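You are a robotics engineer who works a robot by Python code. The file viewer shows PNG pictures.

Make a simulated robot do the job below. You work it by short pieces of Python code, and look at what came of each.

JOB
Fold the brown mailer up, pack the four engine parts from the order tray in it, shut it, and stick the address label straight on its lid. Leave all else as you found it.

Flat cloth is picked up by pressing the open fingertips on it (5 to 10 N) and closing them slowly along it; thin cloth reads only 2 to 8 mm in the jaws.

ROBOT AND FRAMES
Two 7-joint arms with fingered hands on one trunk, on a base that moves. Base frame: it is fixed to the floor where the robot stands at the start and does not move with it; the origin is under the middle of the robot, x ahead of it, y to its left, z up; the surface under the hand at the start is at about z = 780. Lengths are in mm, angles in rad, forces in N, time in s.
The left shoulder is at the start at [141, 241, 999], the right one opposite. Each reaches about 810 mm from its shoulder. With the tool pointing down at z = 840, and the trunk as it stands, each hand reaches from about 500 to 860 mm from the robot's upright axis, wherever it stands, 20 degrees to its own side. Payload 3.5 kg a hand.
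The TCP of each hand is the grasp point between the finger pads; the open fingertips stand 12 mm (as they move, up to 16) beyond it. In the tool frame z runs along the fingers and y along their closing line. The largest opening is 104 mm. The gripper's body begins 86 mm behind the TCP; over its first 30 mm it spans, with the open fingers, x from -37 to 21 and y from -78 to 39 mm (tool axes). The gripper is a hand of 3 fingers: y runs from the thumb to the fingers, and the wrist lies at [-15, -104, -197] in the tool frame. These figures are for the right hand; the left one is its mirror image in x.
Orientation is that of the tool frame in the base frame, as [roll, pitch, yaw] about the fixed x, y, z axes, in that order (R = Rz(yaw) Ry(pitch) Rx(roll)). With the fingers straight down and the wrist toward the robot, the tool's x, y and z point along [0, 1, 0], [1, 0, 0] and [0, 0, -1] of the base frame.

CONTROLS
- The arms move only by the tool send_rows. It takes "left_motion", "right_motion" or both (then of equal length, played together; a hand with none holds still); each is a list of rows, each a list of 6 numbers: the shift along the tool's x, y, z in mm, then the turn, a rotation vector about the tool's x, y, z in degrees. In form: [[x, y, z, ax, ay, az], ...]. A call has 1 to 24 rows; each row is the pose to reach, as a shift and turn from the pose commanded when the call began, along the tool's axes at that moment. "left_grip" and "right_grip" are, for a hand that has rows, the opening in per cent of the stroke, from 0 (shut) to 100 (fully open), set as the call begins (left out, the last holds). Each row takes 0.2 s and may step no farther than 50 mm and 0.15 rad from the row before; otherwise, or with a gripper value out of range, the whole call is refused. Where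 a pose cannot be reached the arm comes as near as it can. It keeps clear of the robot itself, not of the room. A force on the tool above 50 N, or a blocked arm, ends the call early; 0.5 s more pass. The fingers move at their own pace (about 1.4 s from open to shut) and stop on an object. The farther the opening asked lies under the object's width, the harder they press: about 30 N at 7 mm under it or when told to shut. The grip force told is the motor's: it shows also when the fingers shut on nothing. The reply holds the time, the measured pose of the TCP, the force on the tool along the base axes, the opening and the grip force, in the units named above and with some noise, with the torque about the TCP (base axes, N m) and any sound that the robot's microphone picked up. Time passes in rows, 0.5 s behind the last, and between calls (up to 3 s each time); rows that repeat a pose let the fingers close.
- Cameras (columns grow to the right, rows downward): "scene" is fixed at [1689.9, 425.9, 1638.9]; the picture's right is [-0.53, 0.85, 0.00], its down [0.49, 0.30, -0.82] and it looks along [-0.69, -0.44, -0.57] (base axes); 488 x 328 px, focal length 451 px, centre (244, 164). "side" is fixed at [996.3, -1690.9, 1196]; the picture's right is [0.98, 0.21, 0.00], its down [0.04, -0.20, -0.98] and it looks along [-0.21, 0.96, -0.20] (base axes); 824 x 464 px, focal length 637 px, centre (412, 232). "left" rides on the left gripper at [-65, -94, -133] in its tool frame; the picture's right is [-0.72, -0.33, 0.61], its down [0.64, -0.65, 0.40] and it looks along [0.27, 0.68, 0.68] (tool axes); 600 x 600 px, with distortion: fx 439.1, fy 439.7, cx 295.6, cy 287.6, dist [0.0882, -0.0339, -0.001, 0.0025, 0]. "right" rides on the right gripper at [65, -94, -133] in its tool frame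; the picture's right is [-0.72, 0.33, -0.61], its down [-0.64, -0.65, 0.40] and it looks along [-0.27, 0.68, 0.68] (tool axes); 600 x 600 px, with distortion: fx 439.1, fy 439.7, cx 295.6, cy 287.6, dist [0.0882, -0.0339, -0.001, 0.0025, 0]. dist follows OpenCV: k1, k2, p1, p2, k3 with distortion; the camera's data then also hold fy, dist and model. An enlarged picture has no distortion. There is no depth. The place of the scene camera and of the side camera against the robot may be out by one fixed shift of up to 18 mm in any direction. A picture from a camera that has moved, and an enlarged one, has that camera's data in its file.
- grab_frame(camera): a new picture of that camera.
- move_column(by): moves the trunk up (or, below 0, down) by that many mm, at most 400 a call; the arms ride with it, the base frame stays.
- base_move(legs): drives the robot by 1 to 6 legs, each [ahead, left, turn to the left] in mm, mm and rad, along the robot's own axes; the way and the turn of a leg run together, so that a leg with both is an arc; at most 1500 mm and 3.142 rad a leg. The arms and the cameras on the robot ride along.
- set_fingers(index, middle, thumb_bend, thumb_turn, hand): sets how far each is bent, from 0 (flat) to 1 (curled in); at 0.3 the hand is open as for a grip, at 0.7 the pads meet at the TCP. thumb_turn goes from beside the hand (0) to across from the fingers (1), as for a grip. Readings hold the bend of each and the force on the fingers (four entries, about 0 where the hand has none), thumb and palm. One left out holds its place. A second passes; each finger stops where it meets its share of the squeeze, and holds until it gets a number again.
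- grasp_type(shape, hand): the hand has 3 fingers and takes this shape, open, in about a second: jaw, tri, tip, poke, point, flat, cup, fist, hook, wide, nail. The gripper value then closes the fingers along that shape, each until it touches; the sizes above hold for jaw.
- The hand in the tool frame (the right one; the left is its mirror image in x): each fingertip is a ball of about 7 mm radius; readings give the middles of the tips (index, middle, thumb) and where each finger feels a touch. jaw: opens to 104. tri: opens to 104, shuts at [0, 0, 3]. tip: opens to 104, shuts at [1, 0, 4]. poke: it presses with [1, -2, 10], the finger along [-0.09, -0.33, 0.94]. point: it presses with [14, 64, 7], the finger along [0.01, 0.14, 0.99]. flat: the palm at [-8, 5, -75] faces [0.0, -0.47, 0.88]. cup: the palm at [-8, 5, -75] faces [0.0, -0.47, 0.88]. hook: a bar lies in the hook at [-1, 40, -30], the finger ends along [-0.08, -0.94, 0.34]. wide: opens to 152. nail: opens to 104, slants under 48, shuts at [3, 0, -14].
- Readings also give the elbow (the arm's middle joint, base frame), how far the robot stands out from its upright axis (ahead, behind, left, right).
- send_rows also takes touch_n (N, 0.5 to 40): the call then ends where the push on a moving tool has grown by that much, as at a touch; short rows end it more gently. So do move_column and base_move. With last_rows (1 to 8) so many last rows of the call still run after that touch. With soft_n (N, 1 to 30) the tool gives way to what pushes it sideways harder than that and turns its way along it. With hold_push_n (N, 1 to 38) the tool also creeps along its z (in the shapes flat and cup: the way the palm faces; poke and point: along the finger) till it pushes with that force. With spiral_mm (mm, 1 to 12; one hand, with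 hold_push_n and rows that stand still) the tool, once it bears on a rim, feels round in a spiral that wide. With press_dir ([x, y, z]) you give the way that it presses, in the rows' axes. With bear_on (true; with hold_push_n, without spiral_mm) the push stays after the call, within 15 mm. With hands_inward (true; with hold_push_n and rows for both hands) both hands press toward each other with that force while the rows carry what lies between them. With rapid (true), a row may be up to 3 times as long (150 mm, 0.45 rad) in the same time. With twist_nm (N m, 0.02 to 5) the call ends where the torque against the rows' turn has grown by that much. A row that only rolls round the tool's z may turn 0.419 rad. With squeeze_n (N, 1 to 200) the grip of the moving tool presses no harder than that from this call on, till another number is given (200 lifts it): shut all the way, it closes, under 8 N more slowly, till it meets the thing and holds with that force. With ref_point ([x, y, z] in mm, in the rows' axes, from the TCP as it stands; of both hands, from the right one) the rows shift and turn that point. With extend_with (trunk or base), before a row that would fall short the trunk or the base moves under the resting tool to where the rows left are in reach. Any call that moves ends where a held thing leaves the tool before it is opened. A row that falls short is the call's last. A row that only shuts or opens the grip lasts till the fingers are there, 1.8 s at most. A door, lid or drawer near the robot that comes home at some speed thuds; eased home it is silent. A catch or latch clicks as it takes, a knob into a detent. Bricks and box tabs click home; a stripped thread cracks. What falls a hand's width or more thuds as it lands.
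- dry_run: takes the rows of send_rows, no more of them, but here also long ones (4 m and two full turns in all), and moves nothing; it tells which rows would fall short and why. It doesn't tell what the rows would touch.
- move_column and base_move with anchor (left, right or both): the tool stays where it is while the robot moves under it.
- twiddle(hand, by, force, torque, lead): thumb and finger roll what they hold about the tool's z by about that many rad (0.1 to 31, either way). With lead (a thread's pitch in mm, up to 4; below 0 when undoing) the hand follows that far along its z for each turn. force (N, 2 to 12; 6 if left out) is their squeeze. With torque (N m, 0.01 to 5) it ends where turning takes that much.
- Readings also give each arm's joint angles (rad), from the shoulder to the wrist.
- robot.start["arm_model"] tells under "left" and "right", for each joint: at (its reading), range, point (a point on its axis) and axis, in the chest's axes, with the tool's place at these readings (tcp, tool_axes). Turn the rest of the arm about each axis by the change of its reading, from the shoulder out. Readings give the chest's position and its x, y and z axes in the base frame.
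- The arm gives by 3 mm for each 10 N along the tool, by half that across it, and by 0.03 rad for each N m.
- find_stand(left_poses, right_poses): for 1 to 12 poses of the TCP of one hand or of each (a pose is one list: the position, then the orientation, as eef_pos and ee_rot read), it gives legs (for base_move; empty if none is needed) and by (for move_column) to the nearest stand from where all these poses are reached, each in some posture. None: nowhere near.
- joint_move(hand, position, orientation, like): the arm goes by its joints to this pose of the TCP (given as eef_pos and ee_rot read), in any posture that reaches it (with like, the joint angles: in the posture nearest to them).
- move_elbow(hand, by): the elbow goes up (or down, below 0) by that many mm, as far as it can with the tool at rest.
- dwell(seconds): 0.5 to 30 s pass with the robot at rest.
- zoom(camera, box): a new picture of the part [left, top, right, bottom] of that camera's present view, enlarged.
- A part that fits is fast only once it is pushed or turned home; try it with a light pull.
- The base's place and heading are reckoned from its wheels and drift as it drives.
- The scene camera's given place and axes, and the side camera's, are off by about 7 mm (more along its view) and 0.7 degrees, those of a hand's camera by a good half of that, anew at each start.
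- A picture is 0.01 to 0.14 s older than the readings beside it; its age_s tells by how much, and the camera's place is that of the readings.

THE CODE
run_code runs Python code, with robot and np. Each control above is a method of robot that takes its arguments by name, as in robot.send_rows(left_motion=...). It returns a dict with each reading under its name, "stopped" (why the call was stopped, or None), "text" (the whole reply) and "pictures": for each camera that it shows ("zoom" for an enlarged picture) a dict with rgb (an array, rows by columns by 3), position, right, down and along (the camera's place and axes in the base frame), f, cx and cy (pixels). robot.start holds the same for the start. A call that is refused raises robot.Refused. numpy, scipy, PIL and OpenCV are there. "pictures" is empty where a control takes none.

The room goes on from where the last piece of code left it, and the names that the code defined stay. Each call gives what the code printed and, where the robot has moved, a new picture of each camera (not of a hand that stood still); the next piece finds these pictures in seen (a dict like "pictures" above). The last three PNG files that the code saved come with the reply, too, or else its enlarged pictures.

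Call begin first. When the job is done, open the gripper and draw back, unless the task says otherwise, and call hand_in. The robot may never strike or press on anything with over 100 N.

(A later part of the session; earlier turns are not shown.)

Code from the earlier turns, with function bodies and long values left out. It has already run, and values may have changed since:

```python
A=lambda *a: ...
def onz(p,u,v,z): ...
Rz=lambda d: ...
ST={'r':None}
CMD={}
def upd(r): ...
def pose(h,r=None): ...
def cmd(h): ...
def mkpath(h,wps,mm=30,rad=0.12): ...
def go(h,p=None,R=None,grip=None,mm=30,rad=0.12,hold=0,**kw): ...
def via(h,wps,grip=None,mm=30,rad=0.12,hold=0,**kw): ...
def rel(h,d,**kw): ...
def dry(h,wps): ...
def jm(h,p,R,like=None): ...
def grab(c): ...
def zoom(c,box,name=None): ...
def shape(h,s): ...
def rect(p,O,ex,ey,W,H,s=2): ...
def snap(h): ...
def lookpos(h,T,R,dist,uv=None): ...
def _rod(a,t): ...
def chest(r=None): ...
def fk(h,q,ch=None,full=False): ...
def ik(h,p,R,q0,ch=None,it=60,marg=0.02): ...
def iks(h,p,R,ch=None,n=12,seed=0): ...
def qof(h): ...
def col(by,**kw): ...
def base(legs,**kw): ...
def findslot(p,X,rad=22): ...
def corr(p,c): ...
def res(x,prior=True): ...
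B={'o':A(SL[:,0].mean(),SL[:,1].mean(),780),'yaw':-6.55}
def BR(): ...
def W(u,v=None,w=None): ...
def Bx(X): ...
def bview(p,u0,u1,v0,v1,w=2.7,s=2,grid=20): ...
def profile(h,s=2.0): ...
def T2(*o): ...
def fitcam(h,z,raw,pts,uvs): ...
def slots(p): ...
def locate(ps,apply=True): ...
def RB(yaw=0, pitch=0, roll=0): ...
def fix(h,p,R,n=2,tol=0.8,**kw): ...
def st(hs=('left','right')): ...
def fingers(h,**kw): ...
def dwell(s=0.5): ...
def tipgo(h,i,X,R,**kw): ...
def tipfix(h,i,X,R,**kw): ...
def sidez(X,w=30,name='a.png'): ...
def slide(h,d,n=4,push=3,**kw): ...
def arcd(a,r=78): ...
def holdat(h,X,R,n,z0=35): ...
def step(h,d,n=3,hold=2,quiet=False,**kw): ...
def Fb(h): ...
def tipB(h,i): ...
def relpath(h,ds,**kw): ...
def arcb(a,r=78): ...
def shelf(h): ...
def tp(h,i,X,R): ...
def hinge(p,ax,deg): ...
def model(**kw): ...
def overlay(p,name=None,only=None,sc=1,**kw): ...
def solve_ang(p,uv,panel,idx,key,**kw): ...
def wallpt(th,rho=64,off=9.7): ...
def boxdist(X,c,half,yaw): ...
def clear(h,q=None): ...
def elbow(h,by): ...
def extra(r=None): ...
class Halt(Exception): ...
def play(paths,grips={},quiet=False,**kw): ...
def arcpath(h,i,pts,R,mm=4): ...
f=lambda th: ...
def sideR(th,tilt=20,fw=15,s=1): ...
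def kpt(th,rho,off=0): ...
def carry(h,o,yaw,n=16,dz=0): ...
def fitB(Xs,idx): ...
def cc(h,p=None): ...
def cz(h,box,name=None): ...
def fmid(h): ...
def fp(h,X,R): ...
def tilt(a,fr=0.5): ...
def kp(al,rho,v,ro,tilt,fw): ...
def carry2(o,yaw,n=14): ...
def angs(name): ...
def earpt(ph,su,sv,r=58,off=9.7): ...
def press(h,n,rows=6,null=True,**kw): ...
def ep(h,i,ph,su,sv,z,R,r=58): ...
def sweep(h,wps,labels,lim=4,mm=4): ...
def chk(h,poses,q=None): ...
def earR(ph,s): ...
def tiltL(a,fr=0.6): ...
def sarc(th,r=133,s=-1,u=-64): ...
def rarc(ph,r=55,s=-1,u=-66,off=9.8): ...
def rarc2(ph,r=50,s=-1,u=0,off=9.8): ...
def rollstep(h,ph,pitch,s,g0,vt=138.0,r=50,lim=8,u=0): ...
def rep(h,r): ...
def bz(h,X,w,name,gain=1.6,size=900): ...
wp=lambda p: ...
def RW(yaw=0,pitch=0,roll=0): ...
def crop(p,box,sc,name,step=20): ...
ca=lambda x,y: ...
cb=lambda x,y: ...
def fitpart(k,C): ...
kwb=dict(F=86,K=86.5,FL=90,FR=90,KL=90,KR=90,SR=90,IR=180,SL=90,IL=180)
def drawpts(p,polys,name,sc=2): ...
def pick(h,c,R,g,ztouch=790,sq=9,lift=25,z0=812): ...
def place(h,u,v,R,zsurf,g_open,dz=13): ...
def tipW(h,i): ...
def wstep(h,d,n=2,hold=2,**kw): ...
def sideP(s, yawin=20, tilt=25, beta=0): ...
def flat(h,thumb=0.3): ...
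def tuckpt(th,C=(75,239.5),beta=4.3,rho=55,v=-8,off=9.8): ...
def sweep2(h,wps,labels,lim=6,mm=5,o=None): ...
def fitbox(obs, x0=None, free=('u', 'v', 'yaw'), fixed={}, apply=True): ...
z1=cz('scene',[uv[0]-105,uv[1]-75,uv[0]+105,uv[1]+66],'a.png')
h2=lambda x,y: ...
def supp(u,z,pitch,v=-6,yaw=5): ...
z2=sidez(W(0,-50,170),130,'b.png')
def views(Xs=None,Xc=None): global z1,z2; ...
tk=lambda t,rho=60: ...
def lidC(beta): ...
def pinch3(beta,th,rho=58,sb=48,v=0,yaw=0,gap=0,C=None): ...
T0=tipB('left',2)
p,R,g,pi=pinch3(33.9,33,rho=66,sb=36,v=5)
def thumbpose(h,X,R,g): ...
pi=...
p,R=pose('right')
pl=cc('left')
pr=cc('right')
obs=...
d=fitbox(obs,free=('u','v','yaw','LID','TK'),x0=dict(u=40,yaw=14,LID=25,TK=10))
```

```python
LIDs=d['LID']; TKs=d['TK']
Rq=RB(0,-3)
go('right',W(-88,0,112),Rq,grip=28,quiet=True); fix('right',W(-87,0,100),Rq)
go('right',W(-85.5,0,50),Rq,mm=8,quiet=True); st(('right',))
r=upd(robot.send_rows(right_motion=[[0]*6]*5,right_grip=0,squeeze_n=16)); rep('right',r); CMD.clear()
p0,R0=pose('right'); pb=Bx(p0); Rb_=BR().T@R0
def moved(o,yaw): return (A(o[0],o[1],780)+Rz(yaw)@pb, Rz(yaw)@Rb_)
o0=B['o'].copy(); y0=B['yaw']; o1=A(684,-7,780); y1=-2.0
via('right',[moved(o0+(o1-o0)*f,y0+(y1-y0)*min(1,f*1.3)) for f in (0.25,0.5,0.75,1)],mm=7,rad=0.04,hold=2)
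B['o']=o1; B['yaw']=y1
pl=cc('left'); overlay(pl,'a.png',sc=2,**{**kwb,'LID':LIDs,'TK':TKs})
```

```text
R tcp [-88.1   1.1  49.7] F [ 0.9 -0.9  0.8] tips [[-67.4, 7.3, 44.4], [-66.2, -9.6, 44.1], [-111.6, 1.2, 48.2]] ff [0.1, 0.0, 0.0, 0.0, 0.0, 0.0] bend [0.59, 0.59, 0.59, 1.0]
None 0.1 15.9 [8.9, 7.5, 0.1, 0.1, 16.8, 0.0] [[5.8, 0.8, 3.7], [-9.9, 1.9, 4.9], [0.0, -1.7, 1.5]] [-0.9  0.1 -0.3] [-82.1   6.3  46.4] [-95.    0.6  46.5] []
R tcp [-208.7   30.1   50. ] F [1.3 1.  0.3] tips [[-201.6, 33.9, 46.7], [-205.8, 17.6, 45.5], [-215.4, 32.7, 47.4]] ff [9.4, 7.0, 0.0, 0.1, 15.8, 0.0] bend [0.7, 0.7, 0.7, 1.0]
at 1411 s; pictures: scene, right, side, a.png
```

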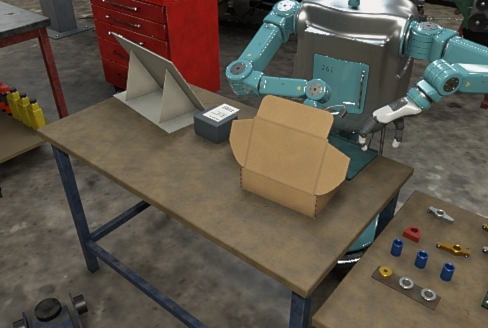

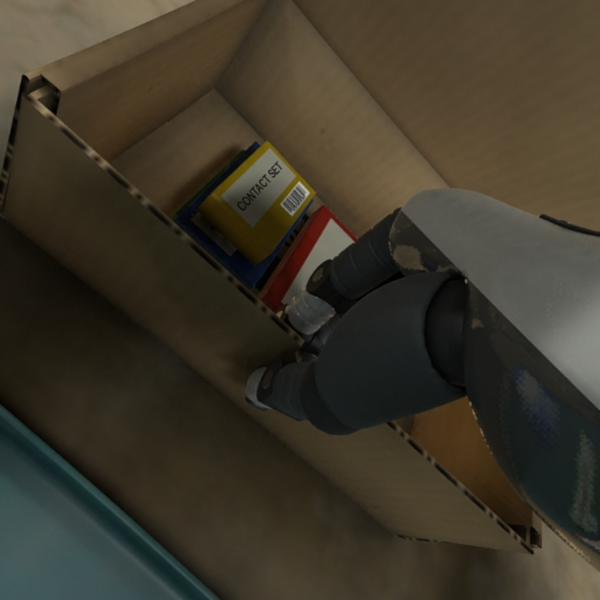

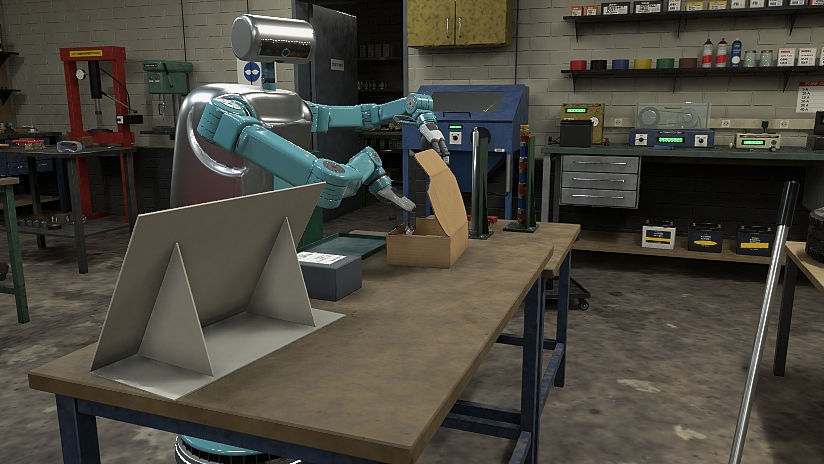

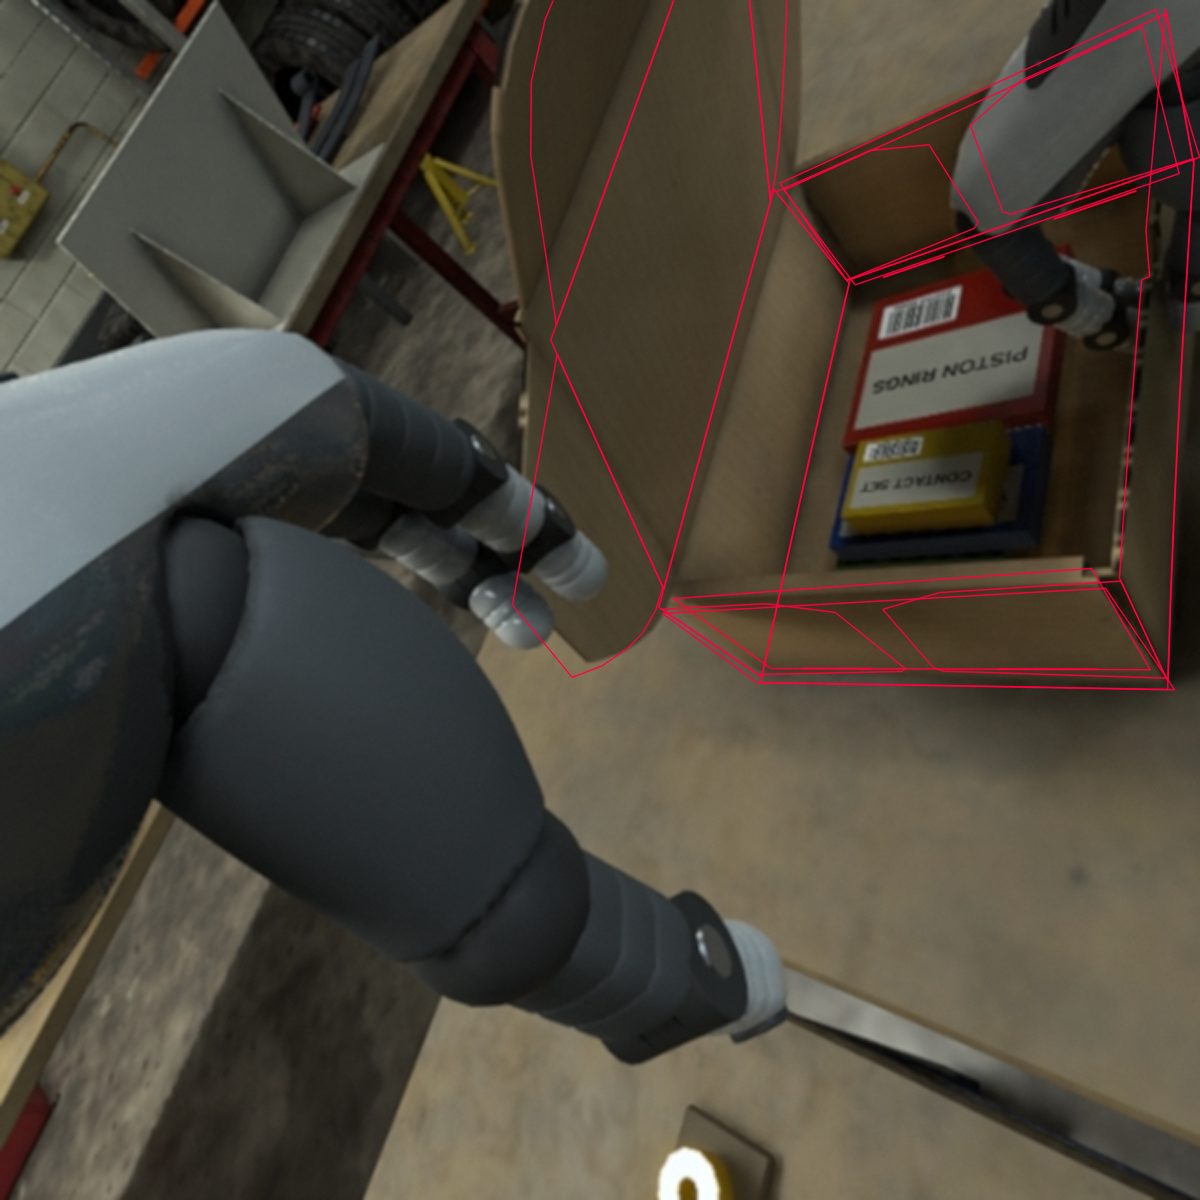

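```python
r=upd(robot.send_rows(right_motion=[[0]*6]*4,right_grip=28,squeeze_n=200)); CMD.clear()
go('left',W(-90,260,230),RB(-50,5),quiet=True)
go('right',W(-87,0,112),RB(0,-3),mm=12,quiet=True)
go('right',W(-150,0,150),RB(5,15),quiet=True)
flat('right',0.36); r=fingers('right',thumb_bend=0.36); print(r['right_fingertips'])
pr=cc('right'); pl=cc('left')
overlay(pr,'a.png',sc=2,**{**kwb,'LID':LIDs,'TK':TKs}); overlay(pl,'c.png',sc=2,**{**kwb,'LID':LIDs,'TK':TKs})
z2=sidez(W(0,-50,150),130,'b.png'); overlay(z2,'b.png',**{**kwb,'LID':LIDs,'TK':TKs})
```

```text
right [[11.6, 96.5, -24.9], [-11.0, 105.8, -20.1], [-5.2, -53.3, 3.1]] [0.0, 0.0, 0.32, 1.0]
[[11.6, 96.5, -24.9], [-11.0, 105.8, -20.1], [-4.8, -52.5, 2.6]]
at 1421 s; pictures: scene, right, left, side, a.png, c.png, b.png
```

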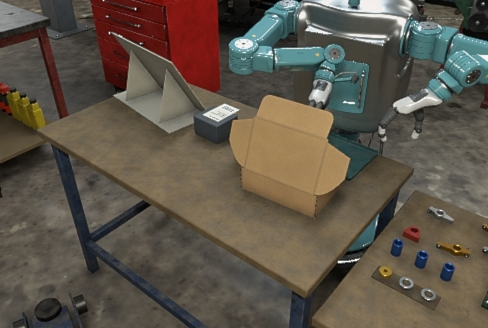

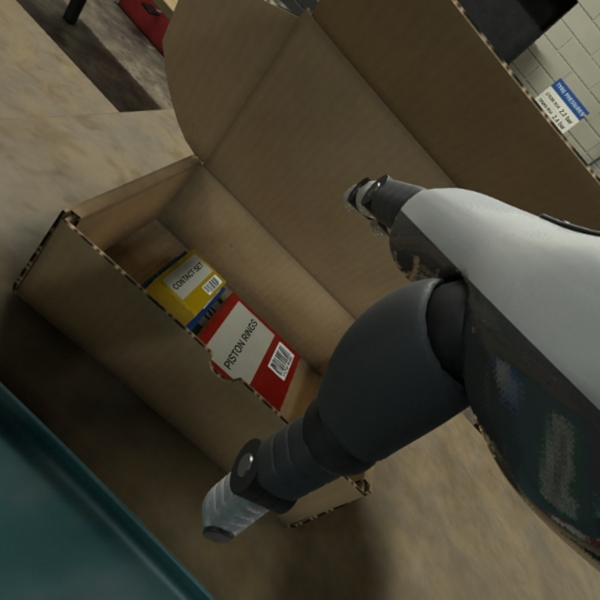

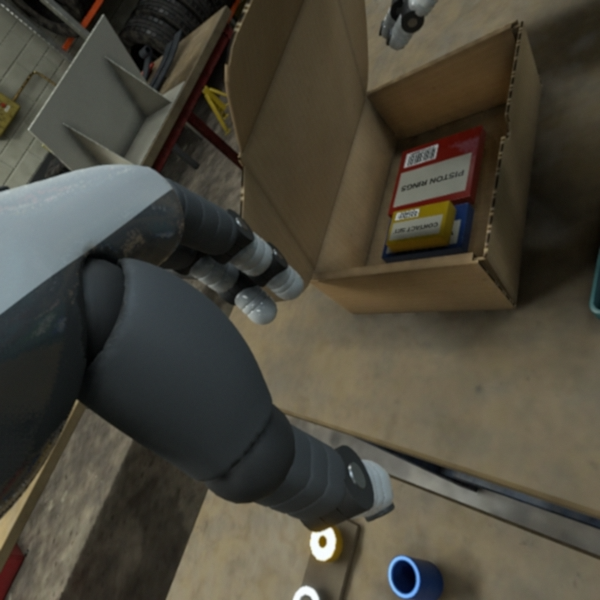

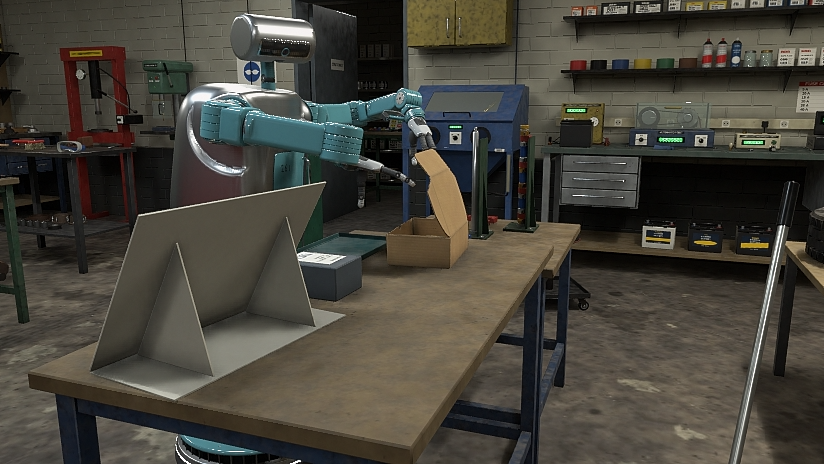

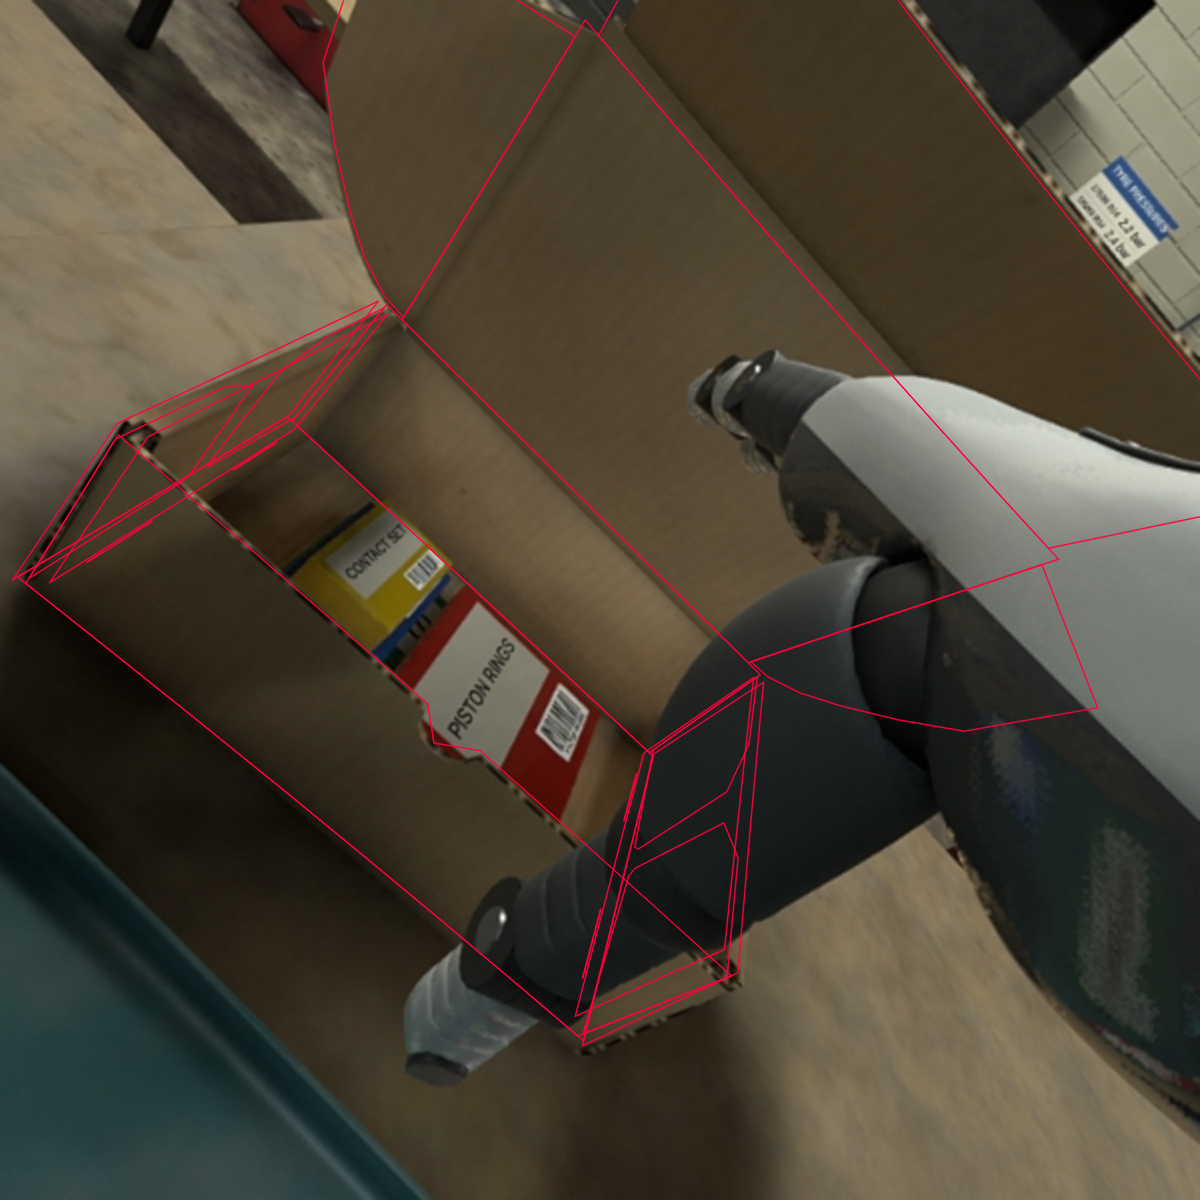

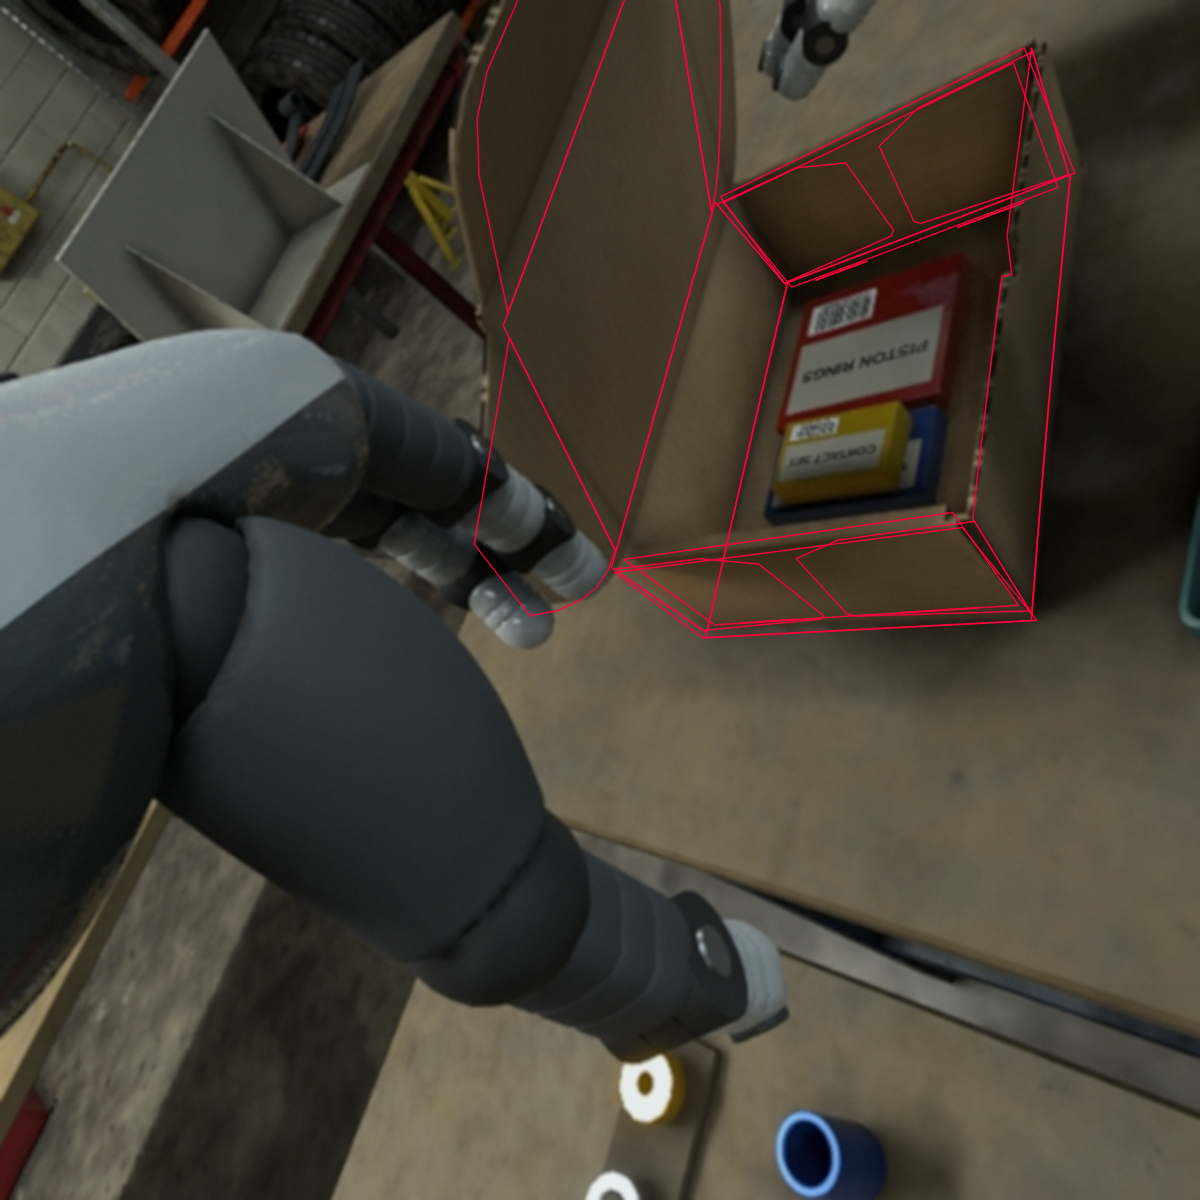

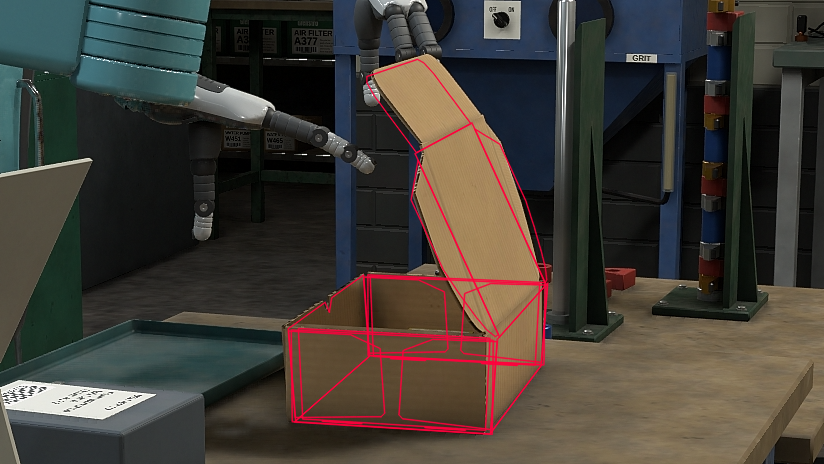

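```python
obs=[(pl,(517,308),'SL',0),(pl,(355,312),'SL',3),(pl,(313,282),'K',2),(pl,(484,259),'F',5),(pl,(523,21),'F',1),(pl,(367,95),'K',1),
 (pr,(14,290),'SL',0),(pr,(63,210),'F',5),(pr,(308,14),'LID',2),(pr,(203,163),'LID',3),(z2,(292,423),'SR',0),(z2,(486,433),'SR',3),(z2,(421,152),'LID',1),(z2,(484,116),'LID',2),(z2,(373,76),'TK',3)]
d=fitbox(obs,free=('u','v','yaw','K','F','LID','TK'),x0=dict(K=89,F=86,LID=26,TK=12))
print(B)
kwb.update(K=d['K'],F=d['F'])
M=model(**{**kwb,'LID':d['LID'],'TK':d['TK']}); print(M['LID'][0],M['LID'][1],M['TK'][3])
T2((pr,192,250),(pl,387,240)); T2((pr,226,281),(pl,392,211))
print([Bx(onz(pl,*uv,826)) for uv in [(387,240),(392,211),(449,200),(446,232)]])
```

```text
{'u': -0.4, 'v': -3.4, 'yaw': -1.4, 'K': 89.2, 'F': 85.6, 'LID': 21.6, 'TK': 19.9} res [-2.6, 0.3, -5.1, 2.1, -5.7, -3.7, -1.0, -1.4, -2.9, -0.7, -4.2, -0.2, -2.9, -1.0, 0.2, 7.4, -0.7, -6.1, 1.6, 1.1, -4.7, -1.6, 0.3, 2.1, -0.5, -5.1, -1.0, 1.2, -3.2, -3.7]
{'o': array([683.5, -10.4, 780. ]), 'yaw': -3.4}
[  83.1 -115.5   79.3] [  25.6 -115.5  230.8] [-22.7 -92.  286.9]
[711.   57.1 825.1] [23.5 69.  45.1] [0.7, 0.7]
[713.6  18.7 822.4] [28.3 30.8 42.4] [0.4, 0.4]
[array([23.6, 69. , 46. ]), array([25.9, 33.5, 46. ]), array([-34.4,  35.8,  46. ]), array([-37.4,  71.5,  46. ])]
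at 1421 s; pictures: none, as the robot has not moved
```

```python
HP=[(-110,104,35),(-88,100,40),(-68,92,44),(-47,78,50),(-30,68,55),(-22,62,57.4)]
wps=[tp('right',2,W(u,50,z),RB(0,pi)) for u,z,pi in HP]
chk('right',wps[-1:])
go('right',*wps[0],quiet=True); fix('right',*wps[0],n=1)
ok=sweep2('right',wps[1:],HP[1:],lim=3,mm=5)
def pressv(h,n,rows=8):
    R=pose(h)[1]; dz=R.T@A(0,0,-1)
    r=upd(robot.send_rows(**{h+'_motion':[[0]*6]*rows},hold_push_n=n,bear_on=True,press_dir=[float(x) for x in dz])); CMD.pop(h,None); extra(r); st((h,)); return r
if ok:
    fix('right',*wps[-1],n=1)
    go('right',*tp('right',2,W(-22,50,46),RB(0,57.4)),touch_n=2.5,mm=3)
    pressv('right',12)
views()
```

```text
err 0.0 q [1.5, -0.2, -2.19, 1.5, -0.14, -1.87, 2.14] marg 0.13 {'table': 77, 'tray': 45, 'disp': 193, 'board': 325}
(-88, 100, 40) [ 0.2 -0.3  0. ] [0.2, 0.1, 0.0, 0.1, 0.1, 0.0] | other [-0.4 -0.7  0.9] [0.0, 0.1, 0.0, 0.1, 0.0, 0.0]
(-68, 92, 44) [-0.1 -0.4 -0.5] [0.0, 0.4, 0.0, 0.0, 0.1, 0.0] | other [-0.3  0.3  0.8] [0.0, 0.0, 0.1, 0.0, 0.0, 0.1]
(-47, 78, 50) [-0.4 -0.7 -0.2] [0.0, 0.2, 0.0, 0.1, 0.0, 0.0] | other [ 0.3 -0.6  0. ] [0.0, 0.0, 0.0, 0.1, 0.0, 0.0]
(-30, 68, 55) [ 0.8  0.6 -0.4] [0.0, 0.2, 0.0, 0.0, 0.0, 0.1] | other [-0.1 -0.2 -0.2] [0.0, 0.0, 0.0, 0.1, 0.0, 0.0]
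(-22, 62, 57.4) [-0.7 -0.2 -0.2] [0.1, 0.3, 0.1, 0.1, 0.0, 0.0] | other [-1.1 -0.1 -0.4] [0.0, 0.1, 0.1, 0.0, 0.1, 0.0]
touch at row 5
CLEARANCE right {'table': 68, 'tray': 36, 'disp': 67, 'board': 259}
R tcp [ 3.8 54.3 97.1] F [-0.3 -0.1 -0.4] tips [[34.7, 66.1, 191.8], [40.9, 45.6, 205.8], [-23.1, 44.0, 51.5]] ff [0.0, 0.3, 0.0, 0.1, 0.1, 0.1] bend [0.0, 0.0, 0.32, 1.0]
R tcp [ 2.4 55.1 93.1] F [-3.2 -0.6 10.2] tips [[33.6, 67.0, 187.7], [43.3, 45.0, 194.9], [-20.2, 45.7, 52.7]] ff [0.1, 0.6, 0.0, 0.0, 10.2, 0.0] bend [0.0, 0.0, 0.32, 1.0]
at 1434 s; pictures: scene, right, side, b.png, a.png
```

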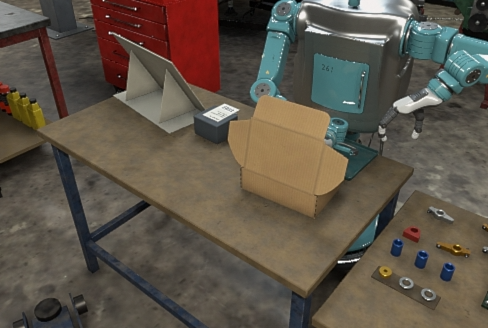

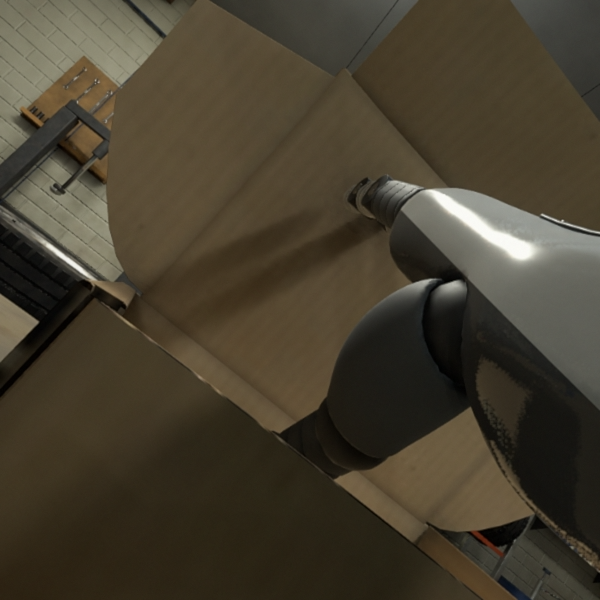

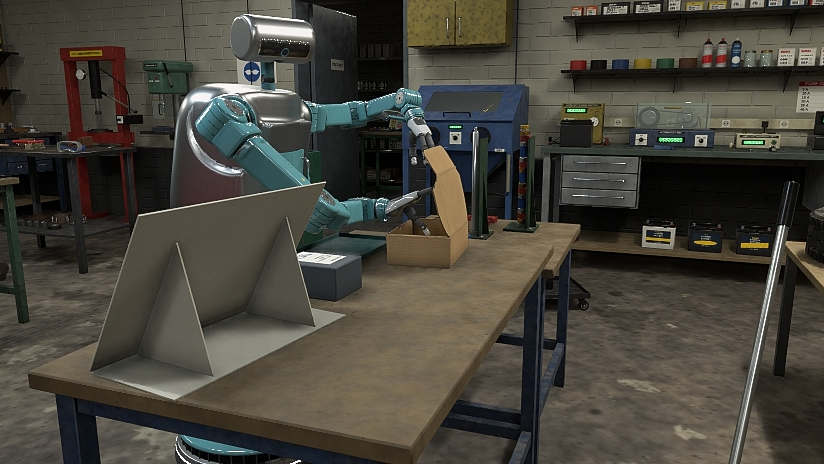

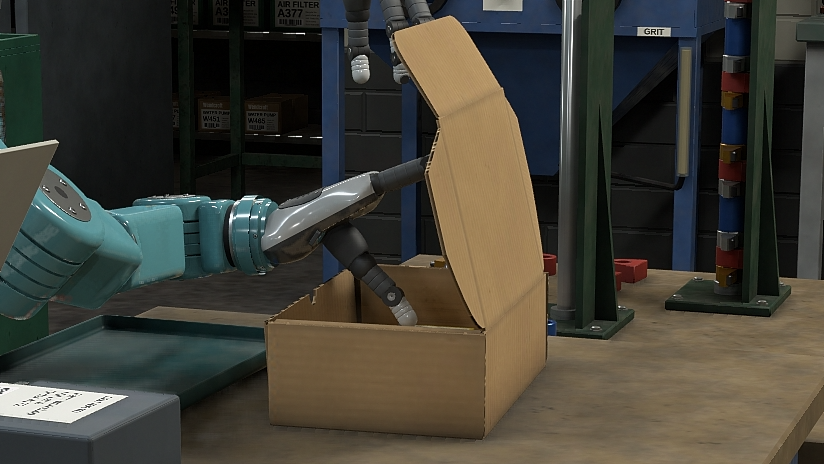

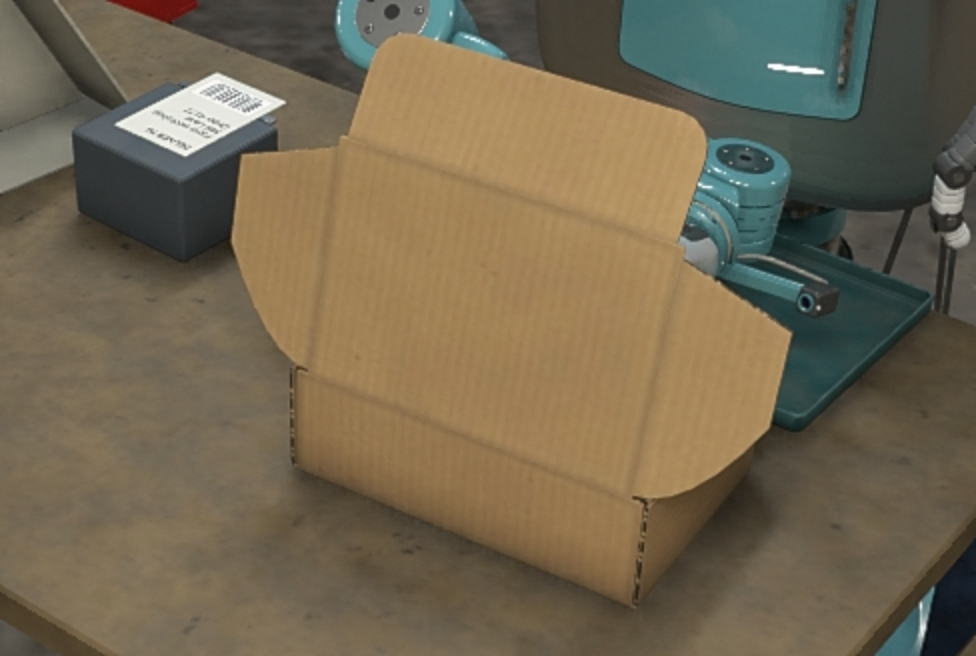

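```python
CT=(42.5,236.0); BE=14.5
tk=lambda t,rho=52: tuckpt(t,C=CT,beta=BE,rho=rho,v=45)
RT=RB(-15,3)
via('left',[tp('left',2,W(-90,220,330),RB(-35,3)),tp('left',2,W(-10,80,335),RT),tp('left',2,W(48,45,330),RT)],quiet=True)
tipfix('left',2,tk(2,56),RT,mm=10)
ths=[14,24,34,44,54,64]
ok=sweep2('left',[tp('left',2,tk(t),RB(-15,3+t*0.06)) for t in ths],ths,lim=7,mm=4)
st(); views()
```

```text
14 [-0.8  0.3  0.1] [0.0, 0.0, 0.0, 0.0, 0.1, 0.1] | other [-1.3 -1.   4.7] [0.0, 0.1, 0.1, 0.0, 4.4, 0.0]
24 [-0.2  0.2  0.4] [0.1, 0.0, 0.0, 0.1, 0.0, 0.0] | other [-0.8 -1.6  4.8] [0.0, 0.6, 0.0, 0.1, 3.9, 0.0]
34 [1.4 0.5 1. ] [0.0, 0.0, 0.0, 0.0, 1.6, 0.1] | other [-2.5 -1.   3.3] [0.0, 2.7, 0.0, 0.0, 3.0, 0.1]
44 [ 1.5 -0.6  3.4] [0.0, 0.0, 0.0, 0.0, 3.4, 0.0] | other [-4.1 -0.5  0.8] [0.0, 5.6, 0.0, 0.1, 4.1, 0.0]
54 [ 2.3 -0.6  2.3] [0.0, 0.1, 0.0, 0.0, 2.4, 0.0] | other [-4.  -0.   1.8] [0.0, 3.6, 0.0, 0.0, 1.7, 0.1]
64 [ 0.9 -0.3  5.9] [0.1, 0.1, 0.1, 0.1, 5.0, 0.1] | other [-4.2  0.6  0.7] [0.0, 6.2, 0.1, 0.0, 4.5, 0.1]
L tcp [ 39.5  33.8 266.2] F [ 0.9 -0.3  5.9] tips [[82.1, 16.4, 267.3], [86.7, 32.7, 266.7], [-5.3, 46.1, 258.9]] ff [0.1, 0.1, 0.1, 0.1, 5.0, 0.1] bend [0.4, 0.41, 0.42, 0.99]
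R tcp [ 1.7 55.8 71.8] F [-4.2  0.6  0.7] tips [[32.2, 67.4, 166.7], [43.0, 45.9, 167.9], [-4.0, 57.7, 51.2]] ff [0.0, 6.2, 0.1, 0.0, 4.5, 0.1] bend [0.0, 0.01, 0.33, 1.0]
at 1447 s; pictures: scene, right, left, side, b.png, a.png
```

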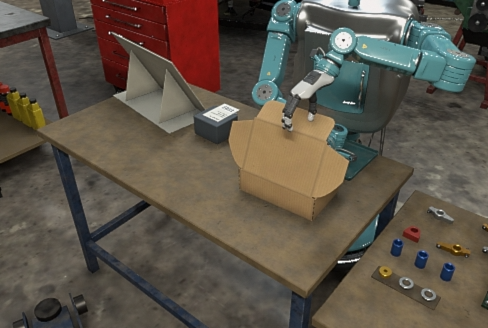

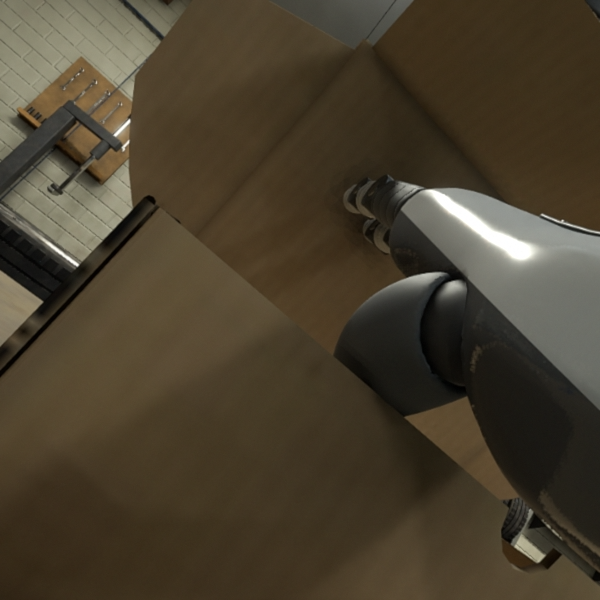

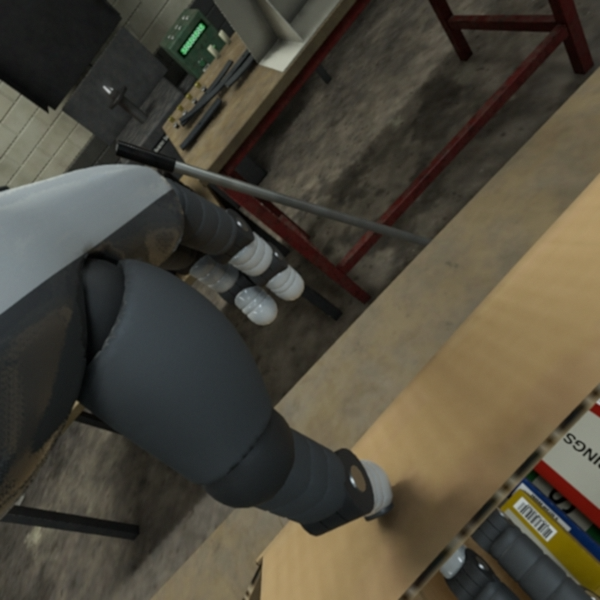

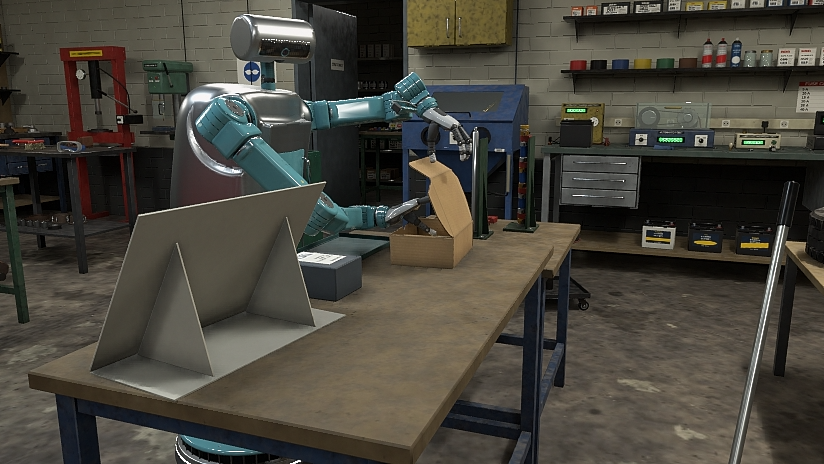

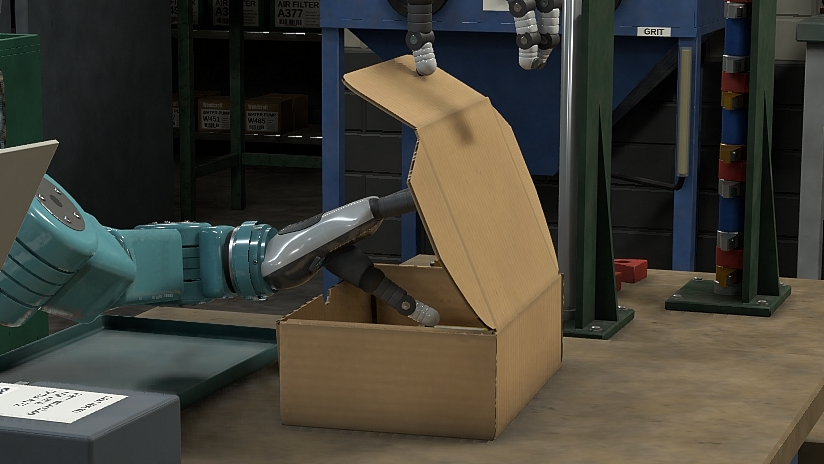

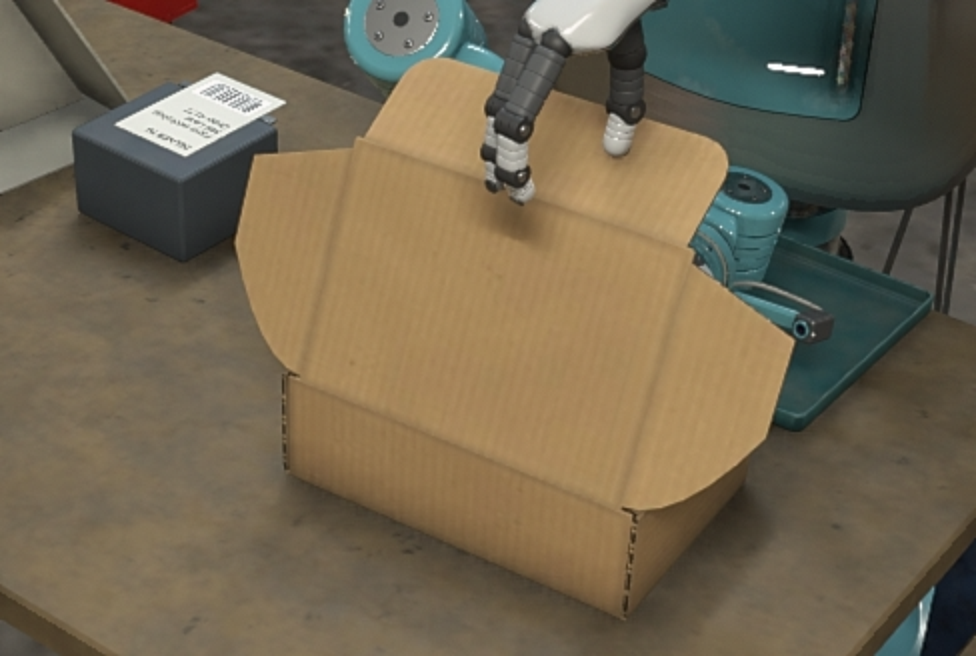

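```python
obs=[(z2,(282,424),'SR',0),(z2,(280,322),'SR',1),(z2,(496,335),'SR',2),(z2,(494,439),'SR',3),(z2,(488,98),'LID',2),(z2,(415,127),'LID',1),(z2,(562,274),'K',2),(z2,(343,78),'TK',3),
     (z1,h2(287,473),'K',0),(z1,h2(625,618),'K',3),(z1,h2(357,138),'LID',1),(z1,h2(693,250),'LID',2),(z1,h2(254,155),'DR',6),(z1,h2(432,60),'TK',3),(z1,h2(712,138),'TK',4)]
d=fitbox(obs,free=('u','v','yaw','K','LID','TK'),x0=dict(u=10,K=88,LID=26,TK=40))
print(B); st()
M=model(**{**kwb,'K':d['K'],'LID':d['LID'],'TK':d['TK']}); print(M['LID'][0],M['LID'][1],M['TK'][3]); print(ST['r']['right_fingertips'],ST['r'].get('right_touch'),clear('right'))
z=bz('scene',W(-90,50,85),28,'a.png',1.2)
z3=sidez(W(-80,50,85),40,'c.png')
```

```text
{'u': 8.1, 'v': 3.6, 'yaw': -0.5, 'K': 89.0, 'LID': 23.8, 'TK': 38.6} res [-1.6, 0.3, -0.6, 3.1, 0.6, 2.8, 1.5, 0.7, -0.3, -0.2, 3.1, 3.2, -1.1, 1.6, -0.8, -1.3, 0.9, -0.5, -1.6, -0.9, -1.0, 0.4, -0.5, 0.9, 0.2, -0.6, 6.3, -1.0, -0.1, 0.8]
{'o': array([691.8,  -7.3, 780. ]), 'yaw': -3.9}
L tcp [ 31.1  30.5 266.2] F [ 0.9 -0.3  5.9] tips [[73.9, 13.4, 267.3], [78.4, 29.8, 266.7], [-13.8, 42.4, 258.9]] ff [0.1, 0.1, 0.1, 0.1, 5.0, 0.1] bend [0.4, 0.41, 0.42, 0.99]
R tcp [-6.8 52.1 71.8] F [-4.3  0.6  0.7] tips [[23.6, 64.0, 166.7], [34.6, 42.6, 167.9], [-12.6, 54.0, 51.2]] ff [0.0, 6.2, 0.1, 0.0, 4.5, 0.1] bend [0.0, 0.01, 0.33, 1.0]
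[  83.4 -115.5   79.3] [  20.6 -115.5  228.7] [-44.4 -92.  264.1]
[[11.6, 96.5, -24.9], [-9.9, 103.3, -16.5], [1.9, -20.5, 6.2]] [None, [-13.1, 111.3, -15.8], [6.4, -26.6, 12.6]] {'table': 41, 'tray': 9, 'disp': 66, 'board': 263}
at 1447 s; pictures: a.png, c.png
```

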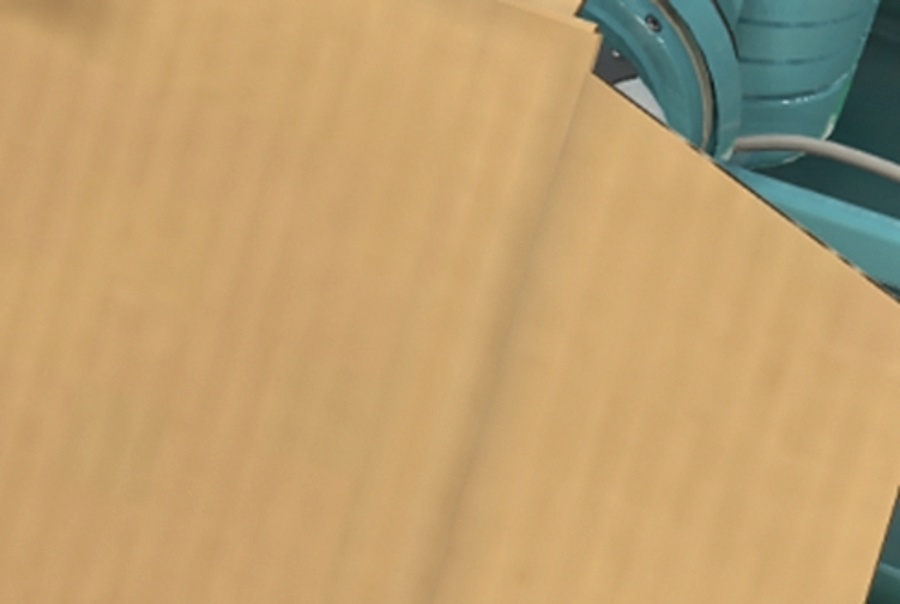

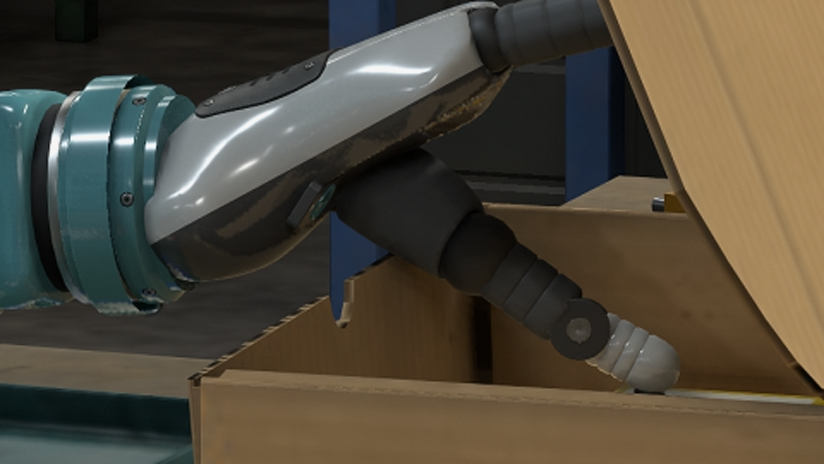

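```python
kwb.update(K=89)
CT=(20.6,228.7); BE=22.8
tk=lambda t,rho=56: tuckpt(t,C=CT,beta=BE,rho=rho,v=43)
CMD.clear()
go('left',*tp('left',2,tk(18,54),RB(-15,5)),mm=4)
r=step('right',[-6,0,21],n=5,hold=2)
ths=[26,34,42,50,58,66]
ok=sweep2('left',[tp('left',2,tk(t),RB(-15,4+t*0.06)) for t in ths],ths,lim=7,mm=4)
st(); views()
```

```text
(false held-thing stop, resuming)
L tcp [ 39.4  29.8 281.5] F [-0.2 -0.7  0.9] tips [[82.1, 12.5, 281.5], [86.6, 28.7, 280.8], [-6.4, 41.2, 274.2]] ff [0.1, 0.1, 0.0, 0.0, 0.2, 0.1] bend [0.4, 0.41, 0.39, 0.99]
R tcp [-11.8  51.6  92.3] F [-0.4 -0.4 -0.8] tips [[19.2, 63.7, 187.0], [29.5, 40.5, 193.2], [-22.8, 30.4, 69.1]] ff [0.0, 0.6, 0.0, 0.1, 0.1, 0.0] bend [0.0, 0.0, 0.09, 1.0]
26 [ 1.7 -0.7  1.7] [0.0, 0.0, 0.0, 0.0, 1.9, 0.0] | other [-2.2  0.1 -2. ] [0.0, 2.6, 0.1, 0.0, 0.0, 0.1]
34 [ 2.3 -0.3  2.9] [0.0, 0.0, 0.0, 0.0, 2.1, 0.0] | other [-2.5 -0.2 -0.4] [0.0, 2.6, 0.0, 0.0, 0.1, 0.1]
42 [0.5 0.2 1.3] [0.1, 0.0, 0.1, 0.0, 1.8, 0.1] | other [-1.8 -0.3  0.2] [0.1, 1.6, 0.0, 0.0, 0.0, 0.1]
50 [2.8 0.1 1.8] [0.1, 0.0, 0.0, 0.1, 2.0, 0.0] | other [-2.2 -1.2 -1.5] [0.0, 2.4, 0.0, 0.1, 0.0, 0.0]
58 [1.2 0.6 2.8] [0.1, 0.1, 0.0, 0.1, 1.8, 0.1] | other [-0.7 -0.1  0.5] [0.0, 0.6, 0.0, 0.0, 0.0, 0.0]
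66 [0.9 0.1 3.5] [0.1, 0.1, 0.0, 0.0, 2.7, 0.1] | other [-0.6  0.2  1.3] [0.0, 1.4, 0.0, 0.1, 1.2, 0.0]
L tcp [  9.3  30.9 246. ] F [0.9 0.1 3.5] tips [[51.8, 13.2, 248.3], [56.5, 29.5, 247.6], [-34.7, 42.6, 236.7]] ff [0.1, 0.1, 0.0, 0.0, 2.7, 0.1] bend [0.4, 0.41, 0.41, 0.99]
R tcp [-12.8  51.7  94.9] F [-0.6  0.2  1.3] tips [[18.8, 64.9, 189.5], [25.4, 36.7, 204.4], [-22.1, 30.0, 75.5]] ff [0.0, 1.4, 0.0, 0.1, 1.2, 0.0] bend [0.0, 0.0, 0.33, 1.0]
at 1458 s; pictures: scene, right, left, side, b.png, a.png
```

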